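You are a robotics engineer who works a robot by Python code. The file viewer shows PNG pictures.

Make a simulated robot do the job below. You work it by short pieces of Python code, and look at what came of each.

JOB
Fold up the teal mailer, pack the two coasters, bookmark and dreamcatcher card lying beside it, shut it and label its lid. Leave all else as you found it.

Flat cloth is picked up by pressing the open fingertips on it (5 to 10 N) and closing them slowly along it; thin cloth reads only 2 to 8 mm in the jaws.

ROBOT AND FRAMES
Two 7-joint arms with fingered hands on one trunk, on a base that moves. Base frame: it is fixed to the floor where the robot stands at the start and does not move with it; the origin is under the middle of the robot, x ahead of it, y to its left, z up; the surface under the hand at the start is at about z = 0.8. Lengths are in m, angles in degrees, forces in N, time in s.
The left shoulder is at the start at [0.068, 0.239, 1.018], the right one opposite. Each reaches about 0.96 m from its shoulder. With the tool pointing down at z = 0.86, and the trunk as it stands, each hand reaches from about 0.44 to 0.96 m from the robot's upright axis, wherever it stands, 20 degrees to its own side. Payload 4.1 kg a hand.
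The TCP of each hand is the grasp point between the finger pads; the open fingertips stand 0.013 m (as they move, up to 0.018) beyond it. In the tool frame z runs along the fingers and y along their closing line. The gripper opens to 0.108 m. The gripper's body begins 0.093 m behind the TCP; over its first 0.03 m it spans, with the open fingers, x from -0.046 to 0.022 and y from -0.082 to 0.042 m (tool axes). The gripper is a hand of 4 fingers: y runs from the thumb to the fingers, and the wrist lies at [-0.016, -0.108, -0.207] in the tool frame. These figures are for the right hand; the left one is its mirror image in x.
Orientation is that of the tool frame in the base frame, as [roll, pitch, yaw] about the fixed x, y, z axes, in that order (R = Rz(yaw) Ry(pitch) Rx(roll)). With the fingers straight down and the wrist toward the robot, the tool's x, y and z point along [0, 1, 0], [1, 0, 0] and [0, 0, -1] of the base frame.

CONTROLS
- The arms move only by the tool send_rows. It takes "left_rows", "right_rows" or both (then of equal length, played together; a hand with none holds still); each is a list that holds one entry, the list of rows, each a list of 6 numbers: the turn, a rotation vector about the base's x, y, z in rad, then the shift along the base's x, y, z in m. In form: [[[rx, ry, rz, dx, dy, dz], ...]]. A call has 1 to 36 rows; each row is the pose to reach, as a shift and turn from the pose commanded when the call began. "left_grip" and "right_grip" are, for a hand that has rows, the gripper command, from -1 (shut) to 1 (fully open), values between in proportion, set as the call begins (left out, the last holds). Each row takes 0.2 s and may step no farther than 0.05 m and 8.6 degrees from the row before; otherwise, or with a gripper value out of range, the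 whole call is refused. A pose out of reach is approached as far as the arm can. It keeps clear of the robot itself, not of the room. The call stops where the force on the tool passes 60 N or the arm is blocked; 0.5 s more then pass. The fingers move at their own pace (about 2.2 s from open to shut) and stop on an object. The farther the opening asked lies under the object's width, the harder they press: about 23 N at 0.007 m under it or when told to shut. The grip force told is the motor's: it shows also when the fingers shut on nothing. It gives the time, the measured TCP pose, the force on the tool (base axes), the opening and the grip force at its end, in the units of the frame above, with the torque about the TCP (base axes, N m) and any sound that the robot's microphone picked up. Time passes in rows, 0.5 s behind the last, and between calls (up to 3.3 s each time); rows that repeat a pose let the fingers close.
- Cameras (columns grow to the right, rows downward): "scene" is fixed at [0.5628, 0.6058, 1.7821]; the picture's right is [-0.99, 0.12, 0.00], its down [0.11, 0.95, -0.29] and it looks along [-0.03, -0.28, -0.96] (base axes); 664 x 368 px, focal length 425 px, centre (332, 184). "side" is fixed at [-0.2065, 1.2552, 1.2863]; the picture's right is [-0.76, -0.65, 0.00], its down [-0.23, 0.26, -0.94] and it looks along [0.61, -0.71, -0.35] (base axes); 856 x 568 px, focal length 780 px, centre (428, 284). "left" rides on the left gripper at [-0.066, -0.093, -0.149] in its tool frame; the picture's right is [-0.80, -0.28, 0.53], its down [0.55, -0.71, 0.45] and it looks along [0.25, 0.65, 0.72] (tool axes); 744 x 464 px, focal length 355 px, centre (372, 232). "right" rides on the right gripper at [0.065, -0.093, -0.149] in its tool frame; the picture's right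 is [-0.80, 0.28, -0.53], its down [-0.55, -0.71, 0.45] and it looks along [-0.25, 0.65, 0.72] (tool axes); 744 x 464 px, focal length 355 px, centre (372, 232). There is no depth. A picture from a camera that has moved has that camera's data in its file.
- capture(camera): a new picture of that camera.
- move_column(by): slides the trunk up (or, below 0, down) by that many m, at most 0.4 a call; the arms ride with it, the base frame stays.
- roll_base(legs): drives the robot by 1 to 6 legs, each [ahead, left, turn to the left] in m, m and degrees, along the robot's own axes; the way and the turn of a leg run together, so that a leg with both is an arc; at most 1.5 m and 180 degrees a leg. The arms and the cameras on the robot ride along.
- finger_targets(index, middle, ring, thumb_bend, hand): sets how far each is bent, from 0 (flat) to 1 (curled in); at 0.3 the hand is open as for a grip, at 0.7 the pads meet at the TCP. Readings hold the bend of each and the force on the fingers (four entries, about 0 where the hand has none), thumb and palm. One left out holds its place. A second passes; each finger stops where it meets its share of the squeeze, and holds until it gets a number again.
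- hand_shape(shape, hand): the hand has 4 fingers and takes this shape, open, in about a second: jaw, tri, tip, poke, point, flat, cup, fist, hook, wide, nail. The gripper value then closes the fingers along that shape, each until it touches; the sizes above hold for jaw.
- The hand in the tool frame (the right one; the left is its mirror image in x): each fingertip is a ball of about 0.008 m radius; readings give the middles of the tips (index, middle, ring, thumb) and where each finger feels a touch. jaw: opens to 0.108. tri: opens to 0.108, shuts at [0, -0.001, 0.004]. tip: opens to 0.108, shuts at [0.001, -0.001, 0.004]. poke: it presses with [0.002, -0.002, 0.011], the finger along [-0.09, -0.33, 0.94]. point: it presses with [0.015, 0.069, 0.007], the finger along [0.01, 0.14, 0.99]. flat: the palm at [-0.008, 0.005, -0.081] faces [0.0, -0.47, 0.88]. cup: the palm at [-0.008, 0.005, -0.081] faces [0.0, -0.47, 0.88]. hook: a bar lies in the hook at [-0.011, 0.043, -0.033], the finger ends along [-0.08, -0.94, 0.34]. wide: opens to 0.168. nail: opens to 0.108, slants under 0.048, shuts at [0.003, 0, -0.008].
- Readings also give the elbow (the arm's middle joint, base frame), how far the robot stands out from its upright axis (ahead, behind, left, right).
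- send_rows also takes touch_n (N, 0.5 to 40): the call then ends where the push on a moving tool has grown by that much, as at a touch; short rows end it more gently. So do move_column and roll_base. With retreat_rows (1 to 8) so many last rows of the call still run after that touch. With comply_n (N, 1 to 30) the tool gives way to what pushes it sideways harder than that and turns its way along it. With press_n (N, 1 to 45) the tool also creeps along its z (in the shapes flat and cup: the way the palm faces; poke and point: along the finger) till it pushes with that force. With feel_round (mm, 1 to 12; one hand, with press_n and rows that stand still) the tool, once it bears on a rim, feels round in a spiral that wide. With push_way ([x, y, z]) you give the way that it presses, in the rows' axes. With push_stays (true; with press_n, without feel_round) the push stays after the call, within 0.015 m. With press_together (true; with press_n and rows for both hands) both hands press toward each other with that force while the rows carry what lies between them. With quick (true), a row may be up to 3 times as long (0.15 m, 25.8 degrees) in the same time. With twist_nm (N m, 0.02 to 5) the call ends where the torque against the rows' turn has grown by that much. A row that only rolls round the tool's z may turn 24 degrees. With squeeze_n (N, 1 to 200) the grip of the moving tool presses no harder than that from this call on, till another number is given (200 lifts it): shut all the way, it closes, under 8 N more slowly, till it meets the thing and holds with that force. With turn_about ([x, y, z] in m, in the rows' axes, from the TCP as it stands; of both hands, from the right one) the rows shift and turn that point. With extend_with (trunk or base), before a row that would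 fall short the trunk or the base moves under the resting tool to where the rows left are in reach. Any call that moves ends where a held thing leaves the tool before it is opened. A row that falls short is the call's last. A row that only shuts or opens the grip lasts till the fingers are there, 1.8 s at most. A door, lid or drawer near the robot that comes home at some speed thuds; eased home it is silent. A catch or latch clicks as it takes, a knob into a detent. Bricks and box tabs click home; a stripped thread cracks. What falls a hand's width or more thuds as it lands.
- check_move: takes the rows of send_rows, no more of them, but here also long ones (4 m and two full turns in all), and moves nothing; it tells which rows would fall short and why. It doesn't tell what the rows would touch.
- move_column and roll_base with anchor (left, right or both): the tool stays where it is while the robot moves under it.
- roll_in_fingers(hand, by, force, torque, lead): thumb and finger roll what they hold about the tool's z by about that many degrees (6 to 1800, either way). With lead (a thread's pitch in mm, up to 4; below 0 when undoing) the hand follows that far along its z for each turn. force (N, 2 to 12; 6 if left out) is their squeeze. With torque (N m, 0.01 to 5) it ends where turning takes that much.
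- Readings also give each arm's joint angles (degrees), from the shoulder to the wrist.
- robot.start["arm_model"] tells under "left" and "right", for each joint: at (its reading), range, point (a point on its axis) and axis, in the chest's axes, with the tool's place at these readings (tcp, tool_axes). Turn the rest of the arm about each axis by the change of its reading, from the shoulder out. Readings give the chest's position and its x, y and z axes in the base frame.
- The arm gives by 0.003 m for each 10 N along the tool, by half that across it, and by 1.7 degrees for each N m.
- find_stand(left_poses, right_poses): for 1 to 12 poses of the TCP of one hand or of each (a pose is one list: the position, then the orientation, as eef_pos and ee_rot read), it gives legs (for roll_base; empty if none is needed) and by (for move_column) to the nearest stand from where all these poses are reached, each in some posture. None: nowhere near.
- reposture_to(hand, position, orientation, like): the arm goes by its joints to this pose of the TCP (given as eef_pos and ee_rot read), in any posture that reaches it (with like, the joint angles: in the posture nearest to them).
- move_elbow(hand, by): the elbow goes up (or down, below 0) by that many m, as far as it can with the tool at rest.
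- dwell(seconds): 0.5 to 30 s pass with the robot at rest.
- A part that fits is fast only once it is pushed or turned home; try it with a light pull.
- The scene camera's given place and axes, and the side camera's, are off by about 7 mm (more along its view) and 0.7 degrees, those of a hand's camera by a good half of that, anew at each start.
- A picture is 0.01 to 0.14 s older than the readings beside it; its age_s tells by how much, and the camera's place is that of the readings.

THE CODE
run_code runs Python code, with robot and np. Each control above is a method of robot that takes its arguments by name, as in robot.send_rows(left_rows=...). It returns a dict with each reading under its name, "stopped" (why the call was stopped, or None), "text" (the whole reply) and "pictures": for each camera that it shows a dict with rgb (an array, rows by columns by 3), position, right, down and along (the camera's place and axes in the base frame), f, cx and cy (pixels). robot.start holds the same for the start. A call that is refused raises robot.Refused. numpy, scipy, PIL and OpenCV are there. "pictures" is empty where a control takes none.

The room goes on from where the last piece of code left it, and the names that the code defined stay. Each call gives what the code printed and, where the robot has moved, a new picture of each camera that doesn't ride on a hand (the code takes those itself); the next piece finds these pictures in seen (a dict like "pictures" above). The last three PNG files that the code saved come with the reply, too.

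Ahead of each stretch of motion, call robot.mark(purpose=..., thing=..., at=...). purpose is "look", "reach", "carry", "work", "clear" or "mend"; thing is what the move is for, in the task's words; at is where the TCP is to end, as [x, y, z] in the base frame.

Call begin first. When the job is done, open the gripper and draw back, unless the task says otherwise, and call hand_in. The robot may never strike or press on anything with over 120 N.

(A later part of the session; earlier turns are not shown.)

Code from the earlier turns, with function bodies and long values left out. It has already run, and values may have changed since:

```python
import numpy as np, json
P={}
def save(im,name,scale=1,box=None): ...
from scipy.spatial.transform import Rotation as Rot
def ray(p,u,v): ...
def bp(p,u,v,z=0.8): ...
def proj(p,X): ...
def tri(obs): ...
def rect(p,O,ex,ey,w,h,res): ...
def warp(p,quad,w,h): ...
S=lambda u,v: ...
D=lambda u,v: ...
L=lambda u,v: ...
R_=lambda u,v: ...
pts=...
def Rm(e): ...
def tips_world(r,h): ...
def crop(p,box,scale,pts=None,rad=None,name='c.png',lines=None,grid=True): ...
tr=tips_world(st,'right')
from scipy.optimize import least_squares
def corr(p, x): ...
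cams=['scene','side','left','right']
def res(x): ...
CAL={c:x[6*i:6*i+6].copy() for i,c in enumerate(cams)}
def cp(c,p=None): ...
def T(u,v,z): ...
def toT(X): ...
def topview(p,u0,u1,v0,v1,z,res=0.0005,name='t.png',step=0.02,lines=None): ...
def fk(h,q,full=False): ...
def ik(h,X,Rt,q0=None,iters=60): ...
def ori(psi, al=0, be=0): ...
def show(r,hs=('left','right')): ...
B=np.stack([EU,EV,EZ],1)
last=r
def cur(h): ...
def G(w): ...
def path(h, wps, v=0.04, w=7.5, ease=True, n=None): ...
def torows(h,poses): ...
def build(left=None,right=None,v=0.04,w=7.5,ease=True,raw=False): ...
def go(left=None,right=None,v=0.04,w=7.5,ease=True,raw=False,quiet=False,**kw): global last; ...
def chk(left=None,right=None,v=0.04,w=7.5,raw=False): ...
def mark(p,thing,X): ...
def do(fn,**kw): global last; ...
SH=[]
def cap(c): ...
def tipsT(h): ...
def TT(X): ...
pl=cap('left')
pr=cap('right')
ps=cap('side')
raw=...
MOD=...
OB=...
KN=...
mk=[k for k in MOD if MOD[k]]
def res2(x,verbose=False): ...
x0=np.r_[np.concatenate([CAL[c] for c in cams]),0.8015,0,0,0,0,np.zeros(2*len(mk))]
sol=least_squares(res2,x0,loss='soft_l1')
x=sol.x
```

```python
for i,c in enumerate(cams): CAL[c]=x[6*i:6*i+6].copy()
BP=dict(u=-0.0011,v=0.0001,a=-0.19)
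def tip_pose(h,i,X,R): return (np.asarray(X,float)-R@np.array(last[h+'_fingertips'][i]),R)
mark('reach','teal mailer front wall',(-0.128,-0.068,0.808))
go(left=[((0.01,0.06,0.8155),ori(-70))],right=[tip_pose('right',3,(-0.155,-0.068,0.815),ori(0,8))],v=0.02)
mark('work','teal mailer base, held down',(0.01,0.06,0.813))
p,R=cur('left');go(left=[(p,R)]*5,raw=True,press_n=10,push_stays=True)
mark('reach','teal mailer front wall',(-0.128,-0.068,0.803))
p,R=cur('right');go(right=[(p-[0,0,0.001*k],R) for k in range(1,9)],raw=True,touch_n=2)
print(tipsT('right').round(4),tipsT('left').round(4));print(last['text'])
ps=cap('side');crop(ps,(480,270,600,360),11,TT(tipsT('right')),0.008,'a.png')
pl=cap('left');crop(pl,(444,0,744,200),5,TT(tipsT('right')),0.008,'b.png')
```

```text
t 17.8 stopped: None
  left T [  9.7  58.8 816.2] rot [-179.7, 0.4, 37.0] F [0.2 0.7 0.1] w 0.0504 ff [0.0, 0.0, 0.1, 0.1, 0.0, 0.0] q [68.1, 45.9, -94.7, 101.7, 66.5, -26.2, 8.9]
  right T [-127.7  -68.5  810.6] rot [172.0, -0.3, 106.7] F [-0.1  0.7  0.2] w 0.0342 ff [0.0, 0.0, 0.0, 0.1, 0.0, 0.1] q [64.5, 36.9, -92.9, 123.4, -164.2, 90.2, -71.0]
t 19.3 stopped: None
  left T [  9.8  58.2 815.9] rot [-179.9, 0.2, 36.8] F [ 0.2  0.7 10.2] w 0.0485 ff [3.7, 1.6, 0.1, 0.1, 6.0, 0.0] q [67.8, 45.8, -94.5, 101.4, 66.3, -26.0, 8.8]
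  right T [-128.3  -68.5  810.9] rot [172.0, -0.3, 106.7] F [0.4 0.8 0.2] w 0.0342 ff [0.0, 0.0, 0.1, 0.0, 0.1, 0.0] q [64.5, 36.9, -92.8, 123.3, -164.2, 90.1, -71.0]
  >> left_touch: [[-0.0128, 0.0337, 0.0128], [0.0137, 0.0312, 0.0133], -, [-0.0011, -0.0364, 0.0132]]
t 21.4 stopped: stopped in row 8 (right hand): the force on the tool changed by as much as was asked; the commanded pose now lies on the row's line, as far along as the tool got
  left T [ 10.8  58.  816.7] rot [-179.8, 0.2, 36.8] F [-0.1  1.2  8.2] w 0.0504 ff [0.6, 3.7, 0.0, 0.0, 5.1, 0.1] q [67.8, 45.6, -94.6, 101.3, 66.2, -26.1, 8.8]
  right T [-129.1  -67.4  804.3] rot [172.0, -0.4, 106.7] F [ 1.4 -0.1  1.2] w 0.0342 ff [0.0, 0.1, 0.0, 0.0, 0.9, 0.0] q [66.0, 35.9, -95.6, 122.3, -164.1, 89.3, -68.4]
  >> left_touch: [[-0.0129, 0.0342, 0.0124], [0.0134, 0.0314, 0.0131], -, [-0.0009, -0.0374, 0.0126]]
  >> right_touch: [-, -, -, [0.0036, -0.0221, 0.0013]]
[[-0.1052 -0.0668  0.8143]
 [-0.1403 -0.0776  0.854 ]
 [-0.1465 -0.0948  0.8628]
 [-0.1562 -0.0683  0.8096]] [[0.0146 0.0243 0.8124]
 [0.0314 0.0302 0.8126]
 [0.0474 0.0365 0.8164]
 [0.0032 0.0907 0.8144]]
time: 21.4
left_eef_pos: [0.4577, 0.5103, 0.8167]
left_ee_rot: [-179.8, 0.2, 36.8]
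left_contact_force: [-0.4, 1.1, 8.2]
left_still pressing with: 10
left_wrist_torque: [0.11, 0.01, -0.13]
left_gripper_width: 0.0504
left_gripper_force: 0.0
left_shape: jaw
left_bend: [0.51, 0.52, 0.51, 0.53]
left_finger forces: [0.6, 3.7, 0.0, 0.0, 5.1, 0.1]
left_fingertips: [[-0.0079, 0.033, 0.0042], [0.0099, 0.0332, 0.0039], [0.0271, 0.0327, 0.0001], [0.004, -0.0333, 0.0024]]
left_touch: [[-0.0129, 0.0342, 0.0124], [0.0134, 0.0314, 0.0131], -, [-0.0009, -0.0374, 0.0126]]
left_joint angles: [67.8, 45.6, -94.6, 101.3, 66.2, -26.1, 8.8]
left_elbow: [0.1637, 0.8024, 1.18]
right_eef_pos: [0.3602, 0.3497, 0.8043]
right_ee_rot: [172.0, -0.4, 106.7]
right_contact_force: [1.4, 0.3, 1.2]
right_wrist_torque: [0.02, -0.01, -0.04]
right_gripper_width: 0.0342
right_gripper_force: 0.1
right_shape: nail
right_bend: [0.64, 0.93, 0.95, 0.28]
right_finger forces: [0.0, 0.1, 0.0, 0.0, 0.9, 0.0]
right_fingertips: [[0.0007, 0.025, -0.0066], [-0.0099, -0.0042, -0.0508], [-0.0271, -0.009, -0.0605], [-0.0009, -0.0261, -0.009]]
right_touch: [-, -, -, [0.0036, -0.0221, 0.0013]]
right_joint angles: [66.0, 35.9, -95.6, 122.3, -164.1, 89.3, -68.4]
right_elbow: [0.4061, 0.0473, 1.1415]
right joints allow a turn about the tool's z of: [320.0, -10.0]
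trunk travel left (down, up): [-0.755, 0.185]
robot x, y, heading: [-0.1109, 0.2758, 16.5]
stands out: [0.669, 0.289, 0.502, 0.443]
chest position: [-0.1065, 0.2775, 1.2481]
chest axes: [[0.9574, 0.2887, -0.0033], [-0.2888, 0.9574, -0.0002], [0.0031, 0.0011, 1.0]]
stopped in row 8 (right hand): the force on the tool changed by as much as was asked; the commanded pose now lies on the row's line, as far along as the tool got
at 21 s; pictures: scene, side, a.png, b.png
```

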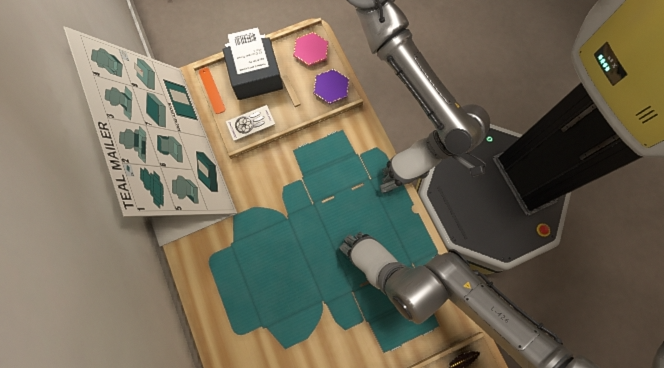

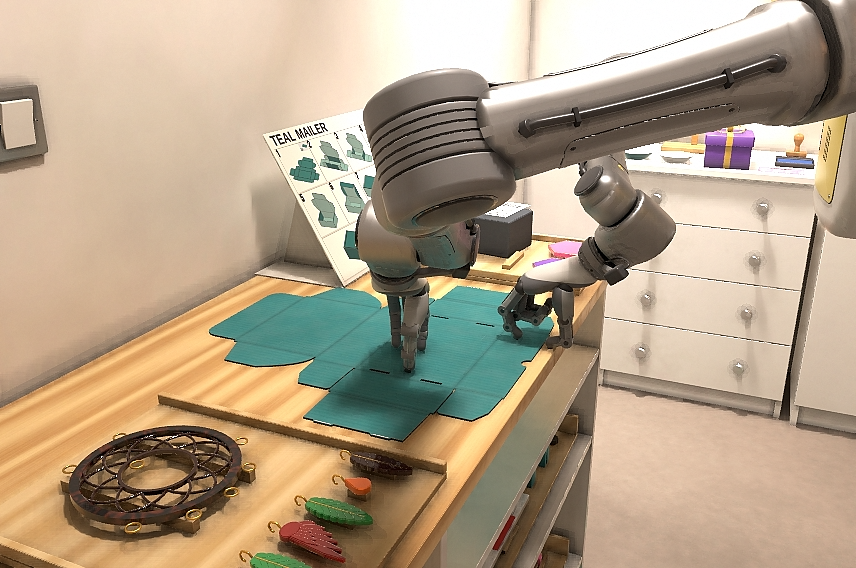

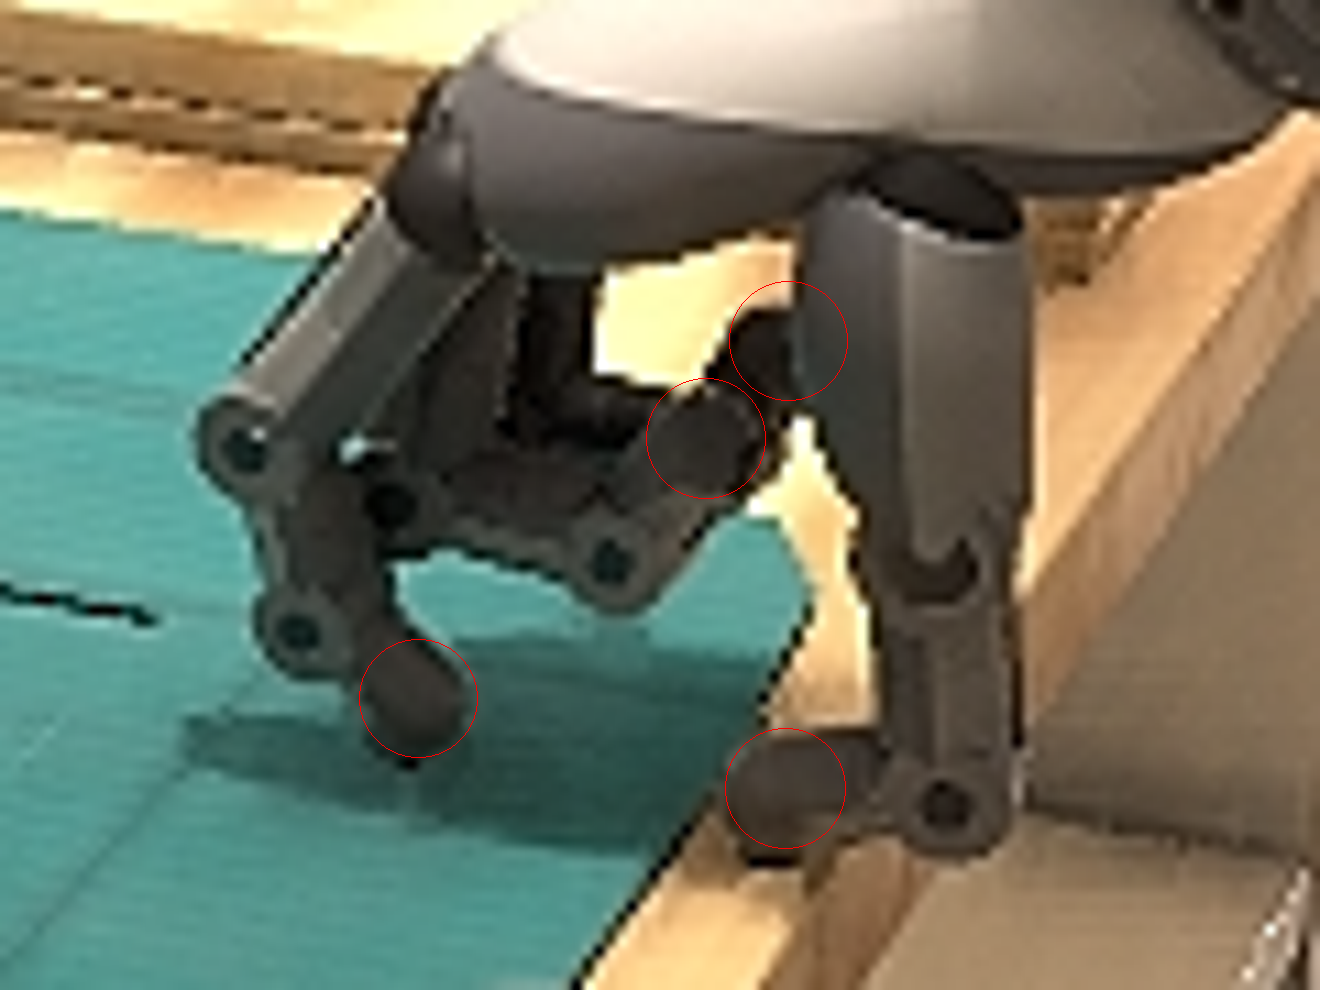

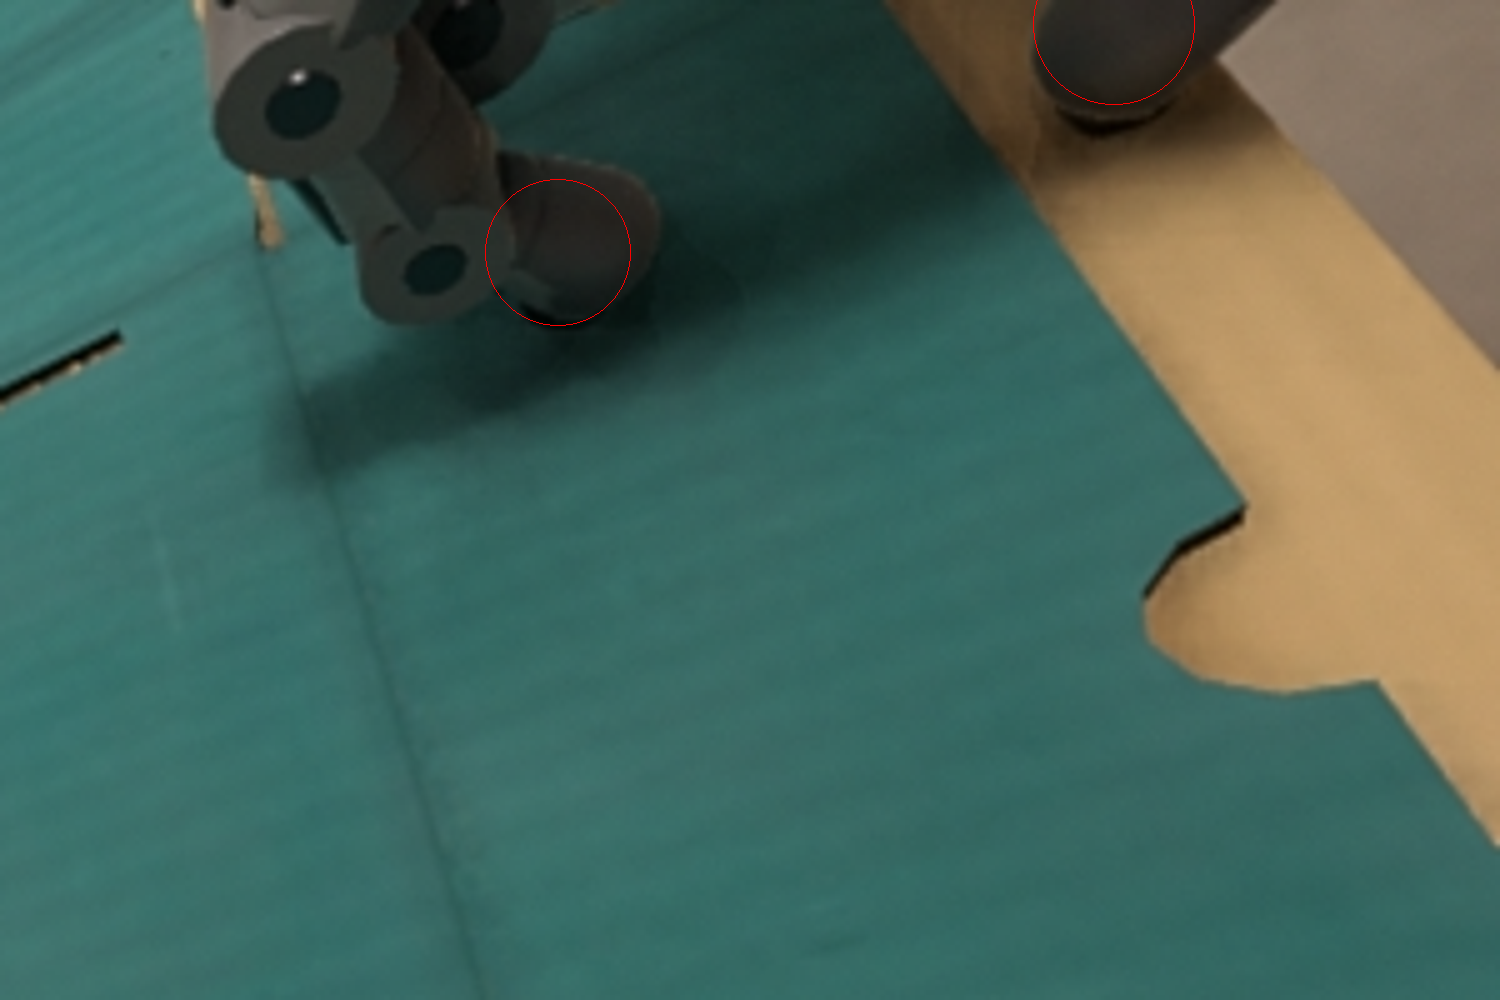

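```python
def touchT(h):
    p,R=cur(h);out=[]
    for a in last.get(h+'_touch',[]) or []:
        out.append(None if (a is None or isinstance(a,str) or len(a)!=3) else ((p+R@np.array(a))*1000).round(1))
    return out
def show(r,hs=('left','right')):
    print('t',r['time'],'stopped:',r['stopped'])
    for h in hs:
        print(' ',h,'T',(toT(r[h+'_eef_pos'])*1000).round(1),'rot',r[h+'_ee_rot'],'F',(np.array(r[h+'_contact_force'])@B).round(1),'w',r[h+'_gripper_width'],'ff',r[h+'_finger forces'],'q',r[h+'_joint angles'])
        if r.get(h+'_touch') and r is last:
            try: print('     touch T',[None if a is None else list(map(float,a)) for a in touchT(h)])
            except Exception as e: print('     touch',r.get(h+'_touch'))
    for ln in r['text'].split('\n'):
        if any(k in ln.lower() for k in ['sound','heard','click','thud','short','micro','still press']): print('  >>',ln)
print(last['right_touch'])
mark('work','teal mailer front wall',(-0.119,-0.068,0.804))
p,R=cur('right');go(right=[(p+[0.0015*k,0,0],R) for k in [1,2,3,4,5,6,6.5,6.5]],raw=True,press_n=3,push_way=[0,0,-1])
print(tipsT('right').round(4),last.get('right_touch'))
ps=cap('side');crop(ps,(480,270,600,360),11,None,0.008,'a.png')
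pl=cap('left');crop(pl,(544,0,744,150),7,None,0.008,'b.png')
```

```text
[None, None, None, [0.0036, -0.0221, 0.0013]]
t 23.2 stopped: None
  left T [ 10.7  58.2 816.7] rot [-179.9, 0.2, 36.8] F [ 0.7 -0.3 10.3] w 0.0497 ff [0.1, 4.9, 0.0, 0.0, 4.7, 0.0] q [67.7, 45.6, -94.6, 101.2, 66.2, -25.9, 8.7]
     touch T [None, [33.2, 32.7, 803.6], None, [-2.3, 92.4, 803.9]]
  right T [-120.3  -69.   804.1] rot [172.2, -0.3, 106.8] F [-3.7  1.   5.9] w 0.0356 ff [0.0, 0.0, 0.0, 0.0, 7.0, 0.1] q [66.4, 36.2, -95.3, 120.9, -163.3, 87.5, -69.0]
     touch T [None, None, None, [-142.4, -68.6, 800.5]]
  >> left_still pressing with: 10
[[-0.0964 -0.0684  0.814 ]
 [-0.1313 -0.0792  0.8538]
 [-0.1374 -0.0964  0.8627]
 [-0.1493 -0.0697  0.8093]] [None, None, None, [0.0004, -0.0224, 0.0006]]
at 23 s; pictures: scene, side, a.png, b.png
```

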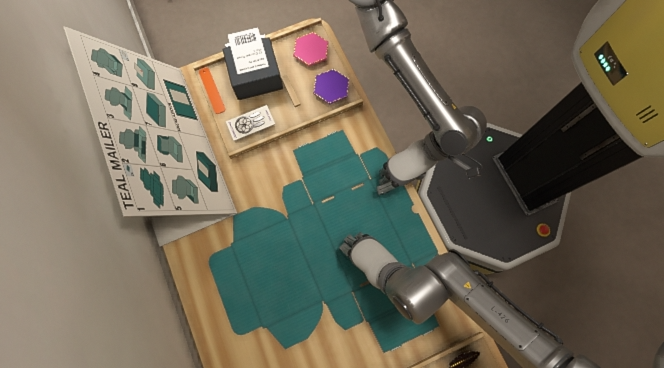

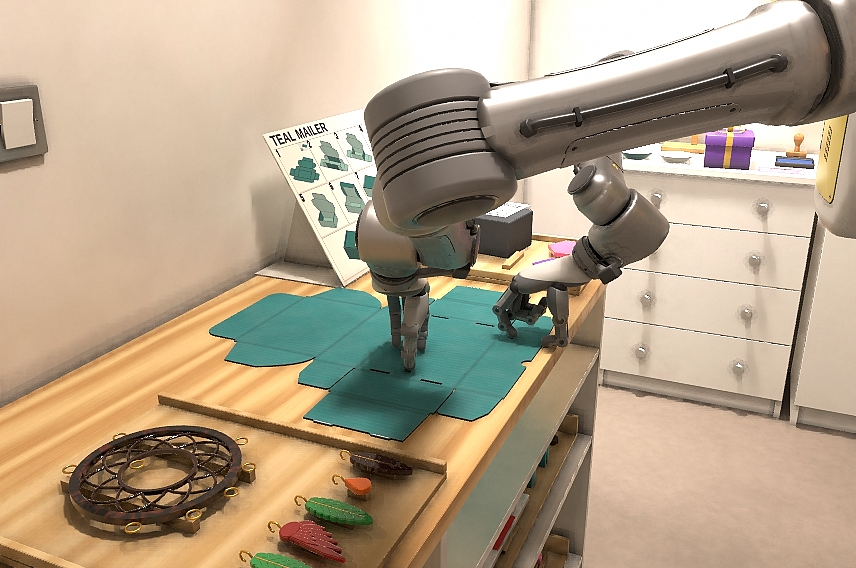

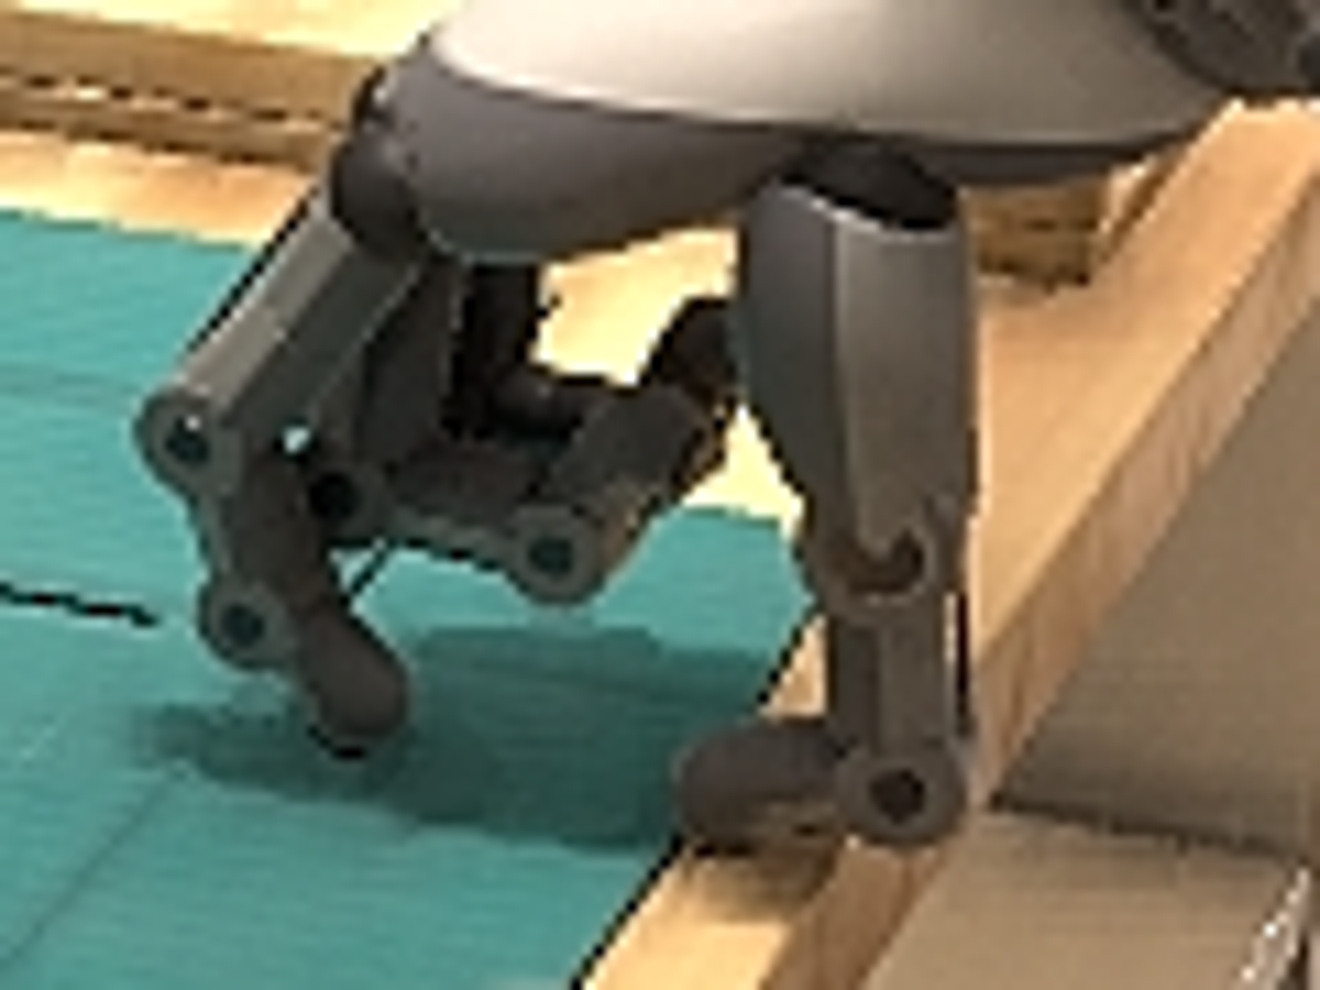

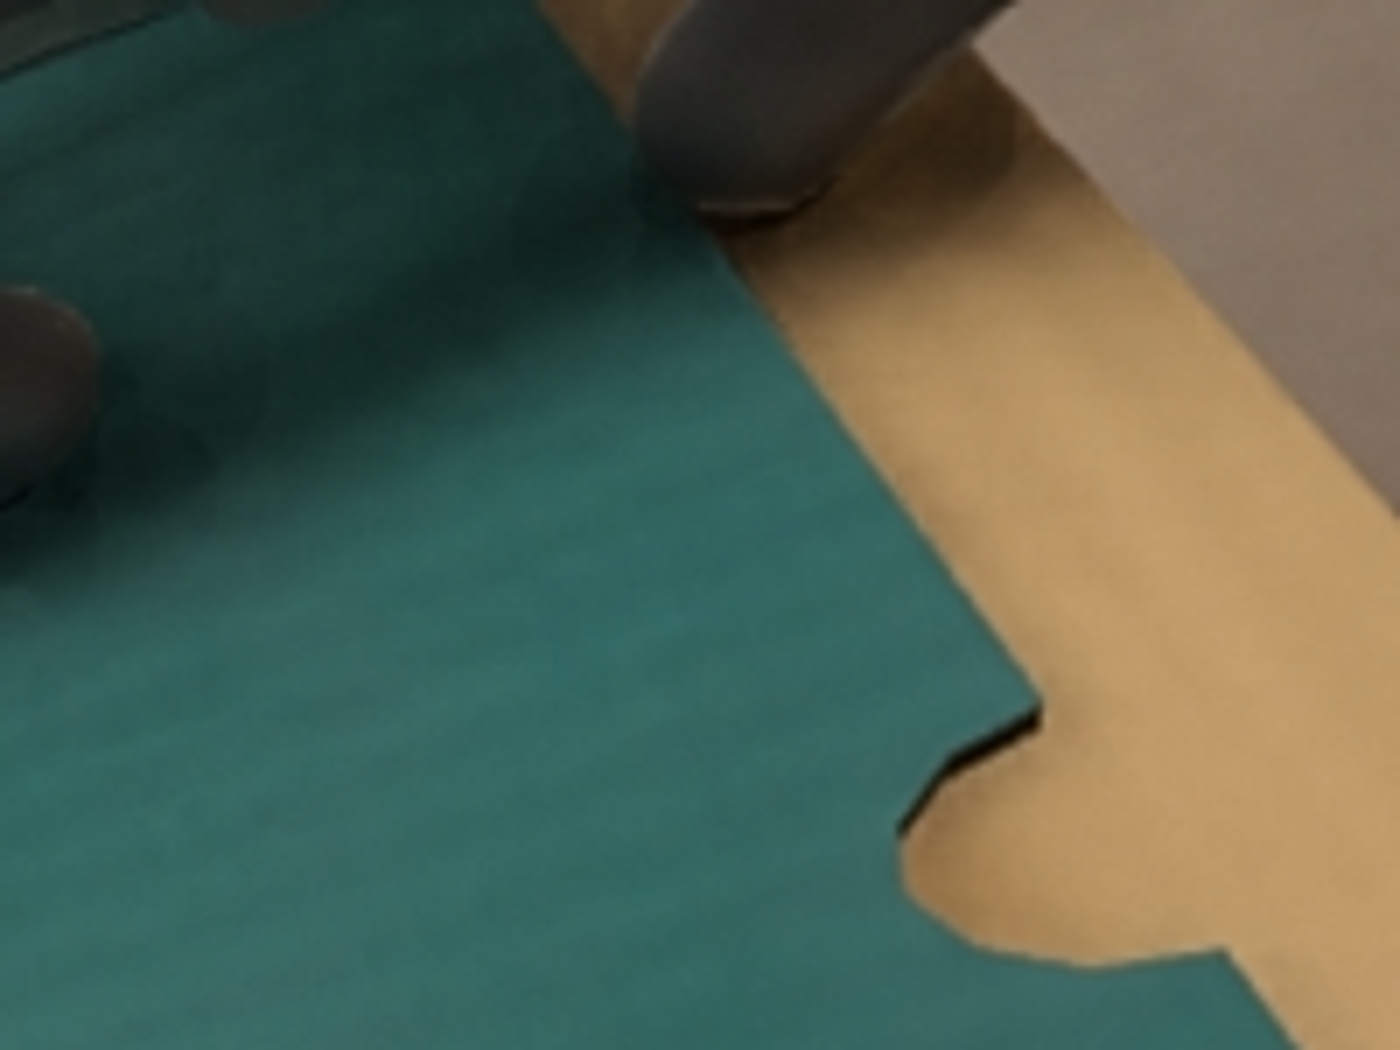

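```python
mark('work','teal mailer front wall',(-0.115,-0.068,0.828))
p,R=cur('right');r0=0.068
rows=[(p+[r0*(1-np.cos(np.radians(a)))+0.0005,0,r0*np.sin(np.radians(a))+0.001],R) for a in [1,3,6,10,15,20]]
go(right=rows,raw=True)
print(tipsT('right').round(4),last.get('right_touch'))
ps=cap('side');crop(ps,(480,270,600,360),11,None,0.008,'a.png')
pl=cap('left');crop(pl,(0,0,744,464),2,None,0.008,'b.png')
```

```text
t 25.0 stopped: None
  left T [ 11.4  59.3 816.8] rot [179.8, 0.1, 36.9] F [ 0.9 -0.7  9. ] w 0.0509 ff [0.9, 6.1, 0.0, 0.0, 2.4, 0.0] q [67.5, 45.7, -94.4, 101.3, 65.8, -25.9, 9.1]
     touch T [[10.8, 23.1, 804.1], [34.2, 34.4, 803.6], None, [-2.3, 93.4, 804.1]]
  right T [-114.8  -69.5  827.3] rot [171.8, -0.2, 106.7] F [-0.6 -0.   0.6] w 0.0344 ff [0.1, 0.0, 0.1, 0.1, 0.0, 0.0] q [68.6, 37.4, -94.0, 122.8, -160.8, 88.5, -69.6]
  >> left_still pressing with: 10
[[-0.091  -0.0689  0.8374]
 [-0.1262 -0.0796  0.8769]
 [-0.1324 -0.0968  0.8858]
 [-0.1416 -0.0709  0.8329]] None
at 25 s; pictures: scene, side, a.png, b.png
```

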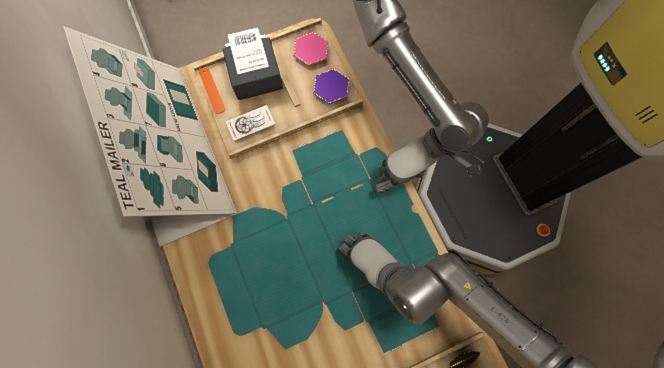

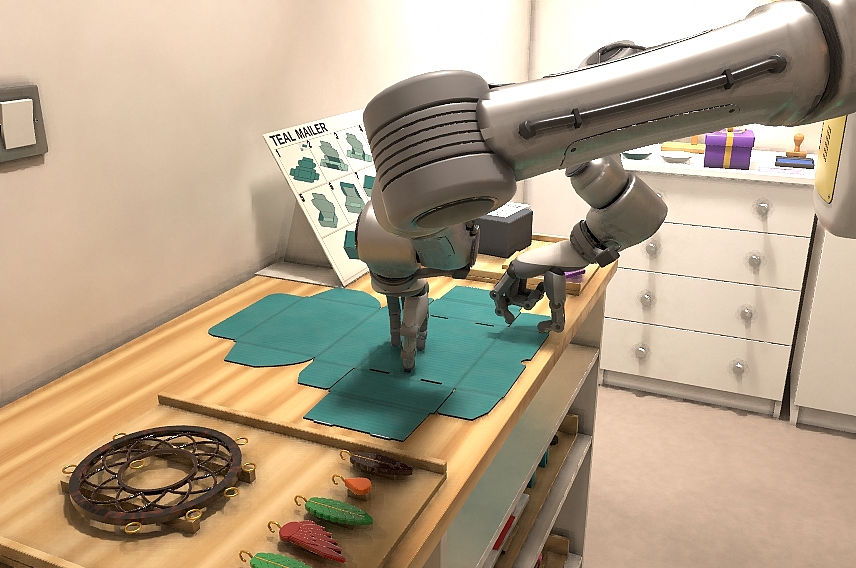

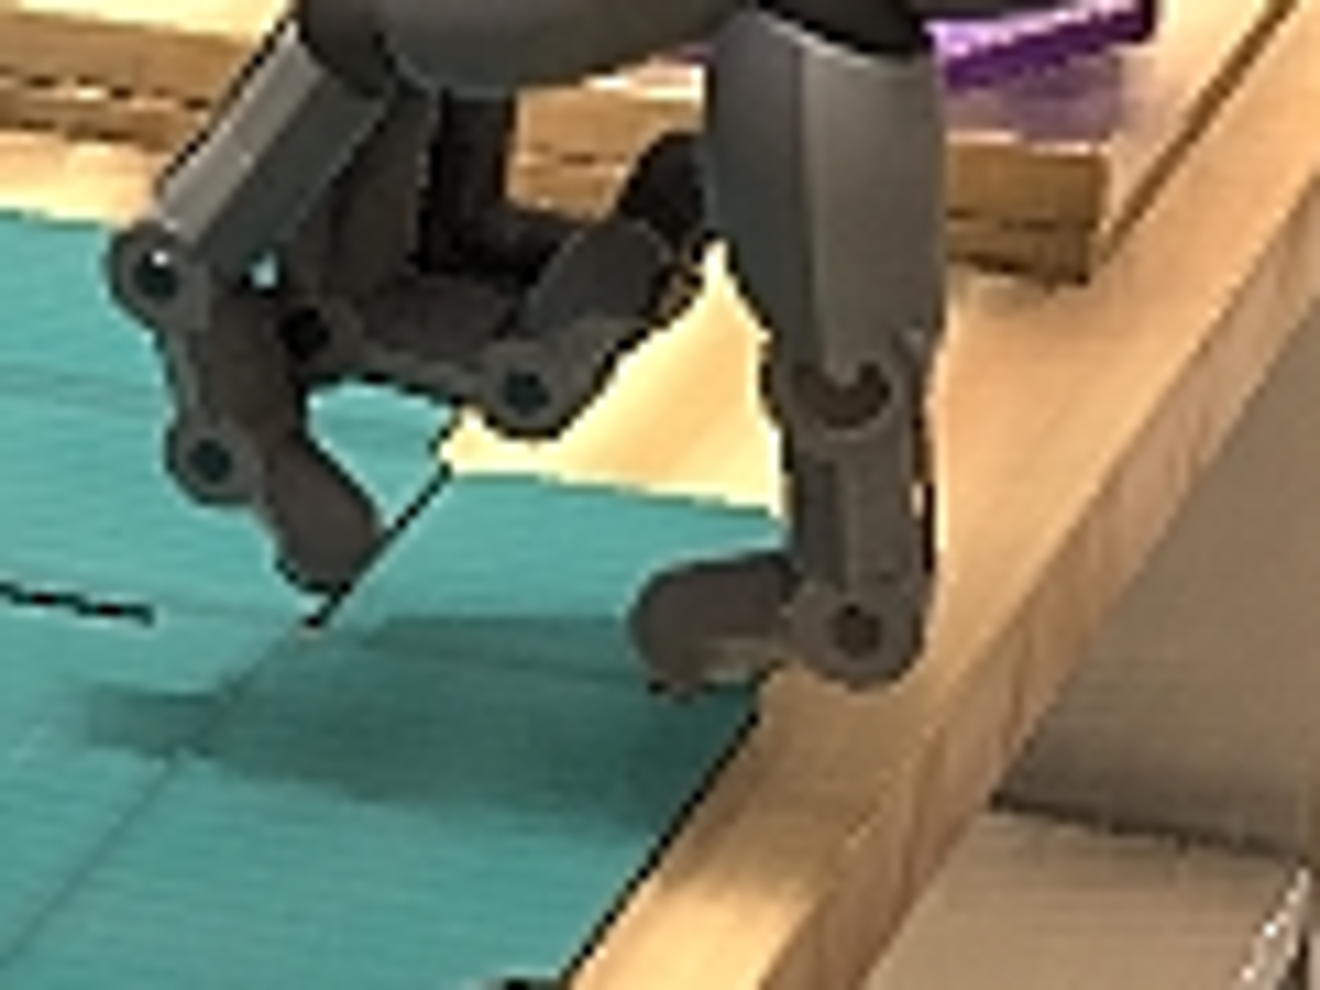

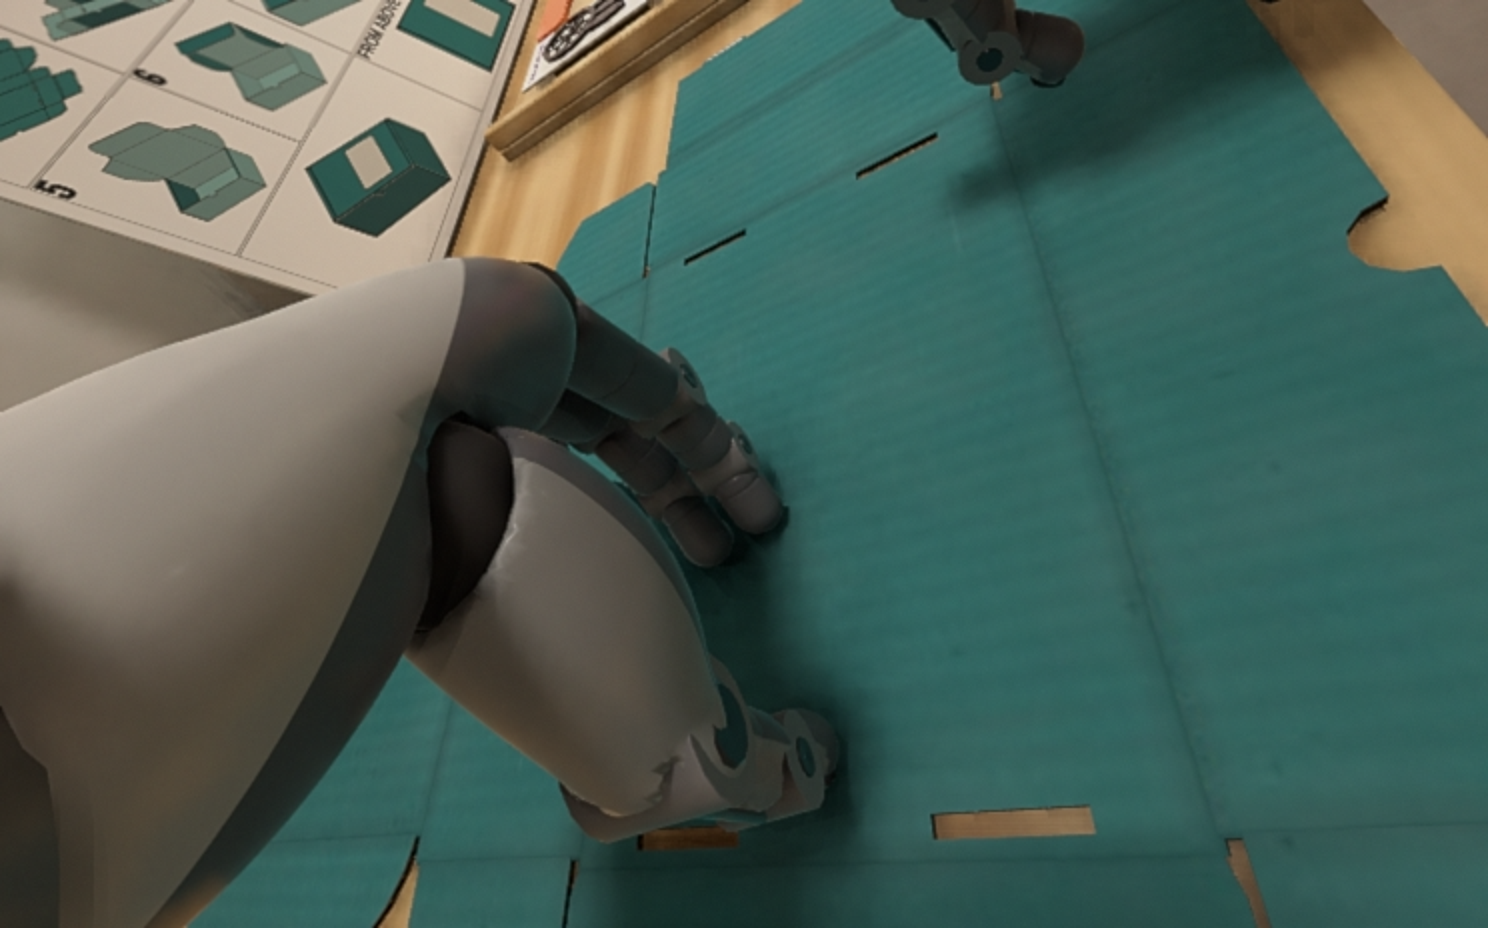

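```python
# panel model, mm, flat coordinates (u,v)
def mir(Ls): return [(a,-b) for a,b in Ls]
PAN={}
PAN['base']=(None,None,[(-74,-113),(74,-113),(74,113),(-74,113)])
PAN['F']=('base',((-74,0),(0,1)),[(-74,-110.5),(-142.5,-110.5),(-142.5,-11),(-135,-8),(-132,0),(-135,8),(-142.5,11),(-142.5,110.5),(-74,110.5)])
PAN['K']=('base',((74,0),(0,-1)),[(74,-110.5),(142.5,-110.5),(142.5,110.5),(74,110.5)])
PAN['lid']=('K',((142.5,0),(0,-1)),[(142.5,-102.5),(287,-102.5),(287,102.5),(142.5,102.5)])
PAN['tuck']=('lid',((287,0),(0,-1)),[(287,-97.5),(331,-97.5),(343,-92),(349,-80),(349,80),(343,92),(331,97.5),(287,97.5)])
ear=[(77,110.5),(77,175),(81,180),(124,180),(137,155),(140,110.5)]
dust=[(145,102.5),(148,116),(158,131),(180,147),(208,162),(259,162),(280,102.5)]
for s,sg in (('L',1),('R',-1)):
    f=(lambda x:x) if sg>0 else mir
    PAN['eK'+s]=('K',((0,sg*110.5),(sg,0)),f(ear))
    PAN['eF'+s]=('F',((0,sg*110.5),(sg,0)),f([(-a,b) for a,b in ear]))
    PAN['d'+s]=('lid',((0,sg*102.5),(sg,0)),f(dust))
    PAN['o'+s]=('base',((0,sg*113),(sg,0)),f([(-74,113),(-74,183),(74,183),(74,113)]))
    PAN['t'+s]=('o'+s,((0,sg*183),(sg,0)),f([(-70.5,183),(-70.5,190),(70.5,190),(70.5,183)]))
    PAN['i'+s]=('t'+s,((0,sg*190),(sg,0)),f([(-70.5,190),(-67.5,256.5),(-52,256.5),(-50,259),(-26,259),(-24,256.5),(24,256.5),(26,259),(50,259),(52,256.5),(67.5,256.5),(70.5,190)]))
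ZH=0.801
def ptf(name,A):
    if name=='base':
        R=Rot.from_euler('zyx',[A.get('a',0),A.get('pitch',0),A.get('roll',0)],degrees=True).as_matrix();return R,np.array([A.get('u',0),A.get('v',0),ZH+A.get('z',0)])
    par,(p,d),_=PAN[name];R,t=ptf(par,A);p=np.r_[p,0]/1000
    Ri=Rot.from_rotvec(np.r_[d,0]*np.radians(A.get(name,0))).as_matrix()
    return R@Ri,t+R@(p-Ri@p)
def ppt(name,uv,A,n=0):
    R,t=ptf(name,A);uv=np.atleast_2d(np.array(uv,float));X=np.c_[uv,np.full(len(uv),n)]/1000@R.T+t
    return X[0] if len(X)==1 else X
def wire(A,names=None):
    Ls=[TT(ppt(k,v[2]+v[2][:1],A)) for k,v in PAN.items() if names is None or k in names]
    for su in (1,-1):
        for sv in (1,-1): Ls.append(TT(ppt('base',[(su*23,sv*104),(su*54,sv*104),(su*54,sv*109),(su*23,sv*109),(su*23,sv*104)],A)))
    return Ls
def full(p,A=None,name='a.png',scale=2,box=None,pts=None,names=None):
    h,w=p['rgb'].shape[:2]
    return crop(p,box or (0,0,w,h),scale,pts,0.008,name,None if A is None else wire(A,names))
A=dict(BP)
full(pl,A,'a.png');full(ps,A,'b.png',3,(190,240,630,460));pr=cap('right');full(pr,A,'c.png')
```

```text
at 25 s; pictures: a.png, b.png, c.png
```

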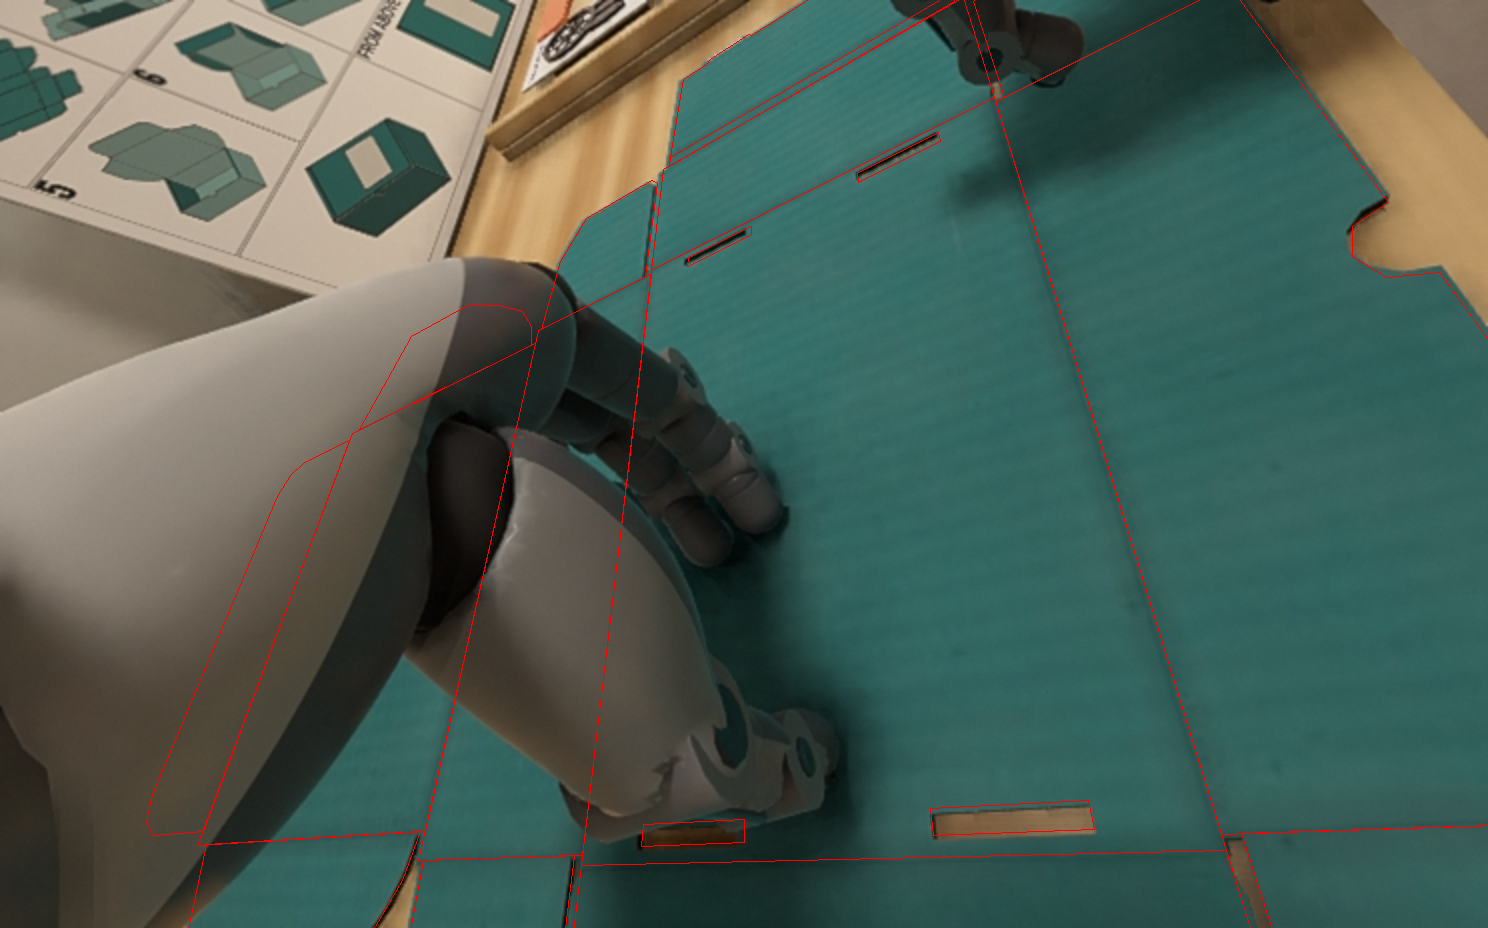

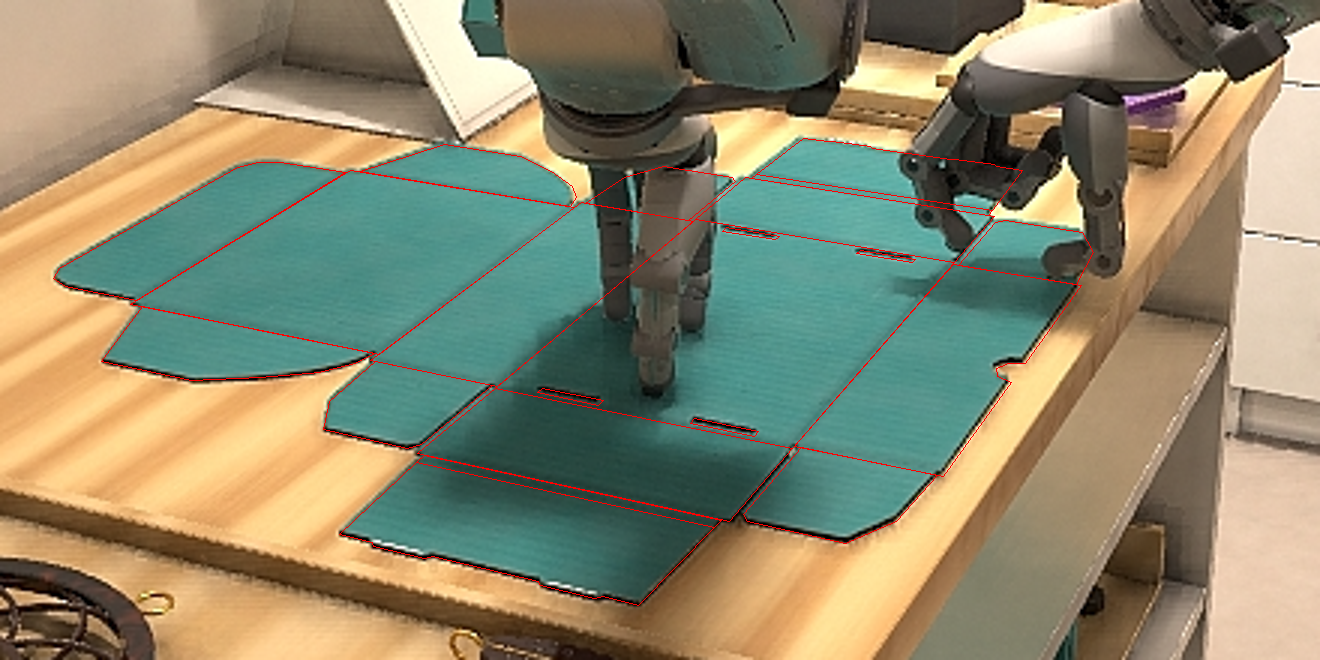

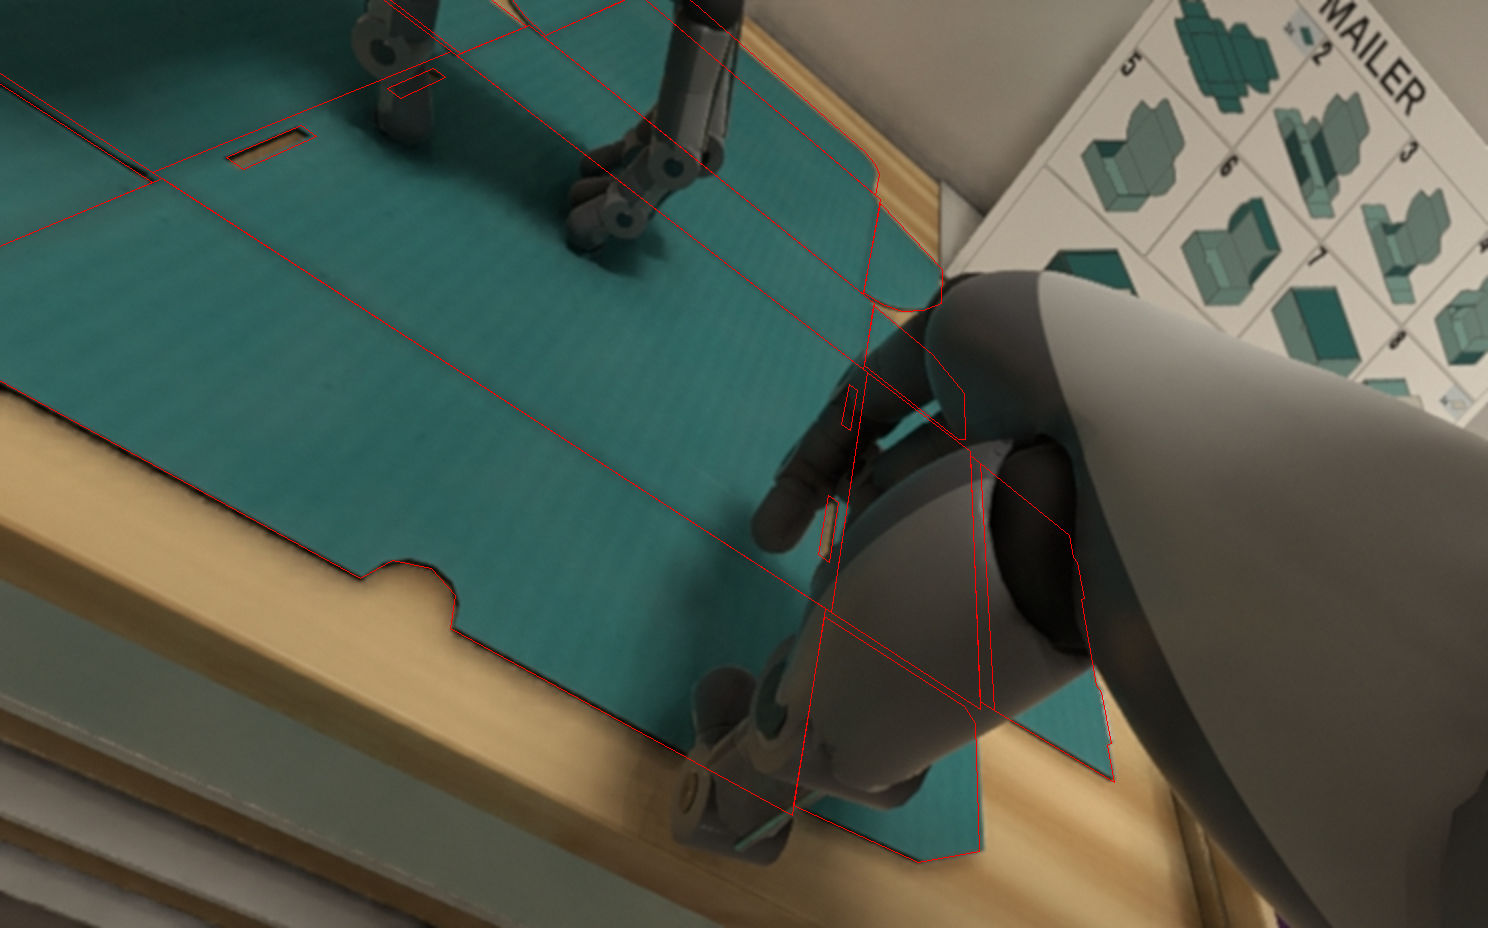

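```python
mark('carry','teal mailer, drawn to the table edge',(-0.105,0.059,0.816))
do('roll_base',legs=[[-0.116,0,0]],touch_n=18)
print(toT(np.r_[last['robot x, y, heading'][:2],0]),last['robot x, y, heading'])
A=dict(u=-0.117,v=0.0,a=-0.19)
pl=cap('left');ps=cap('side');pr=cap('right')
full(pl,A,'a.png');full(ps,A,'b.png',3,(250,240,690,480));full(pr,A,'c.png')
```

```text
t 28.0 stopped: None
  left T [-105.2   58.7  816.3] rot [179.7, 0.1, 37.1] F [ 2.1 -1.   9.5] w 0.05 ff [0.0, 5.2, 0.0, 0.0, 4.5, 0.0] q [67.5, 45.7, -94.4, 101.2, 65.9, -25.7, 8.9]
     touch T [None, [-81.9, 33.2, 803.2], None, [-119.1, 93.9, 803.2]]
  right T [-231.9  -68.   825.9] rot [171.9, -0.2, 106.7] F [-0.1 -1.6 -1.2] w 0.0344 ff [0.0, 0.0, 0.0, 0.0, 0.0, 0.1] q [68.6, 37.3, -94.0, 122.8, -160.8, 88.5, -69.6]
[-7.19165727e-01 -6.16713691e-04  0.00000000e+00] [-0.2239, 0.2425, 16.9]
at 28 s; pictures: scene, side, a.png, b.png, c.png
```

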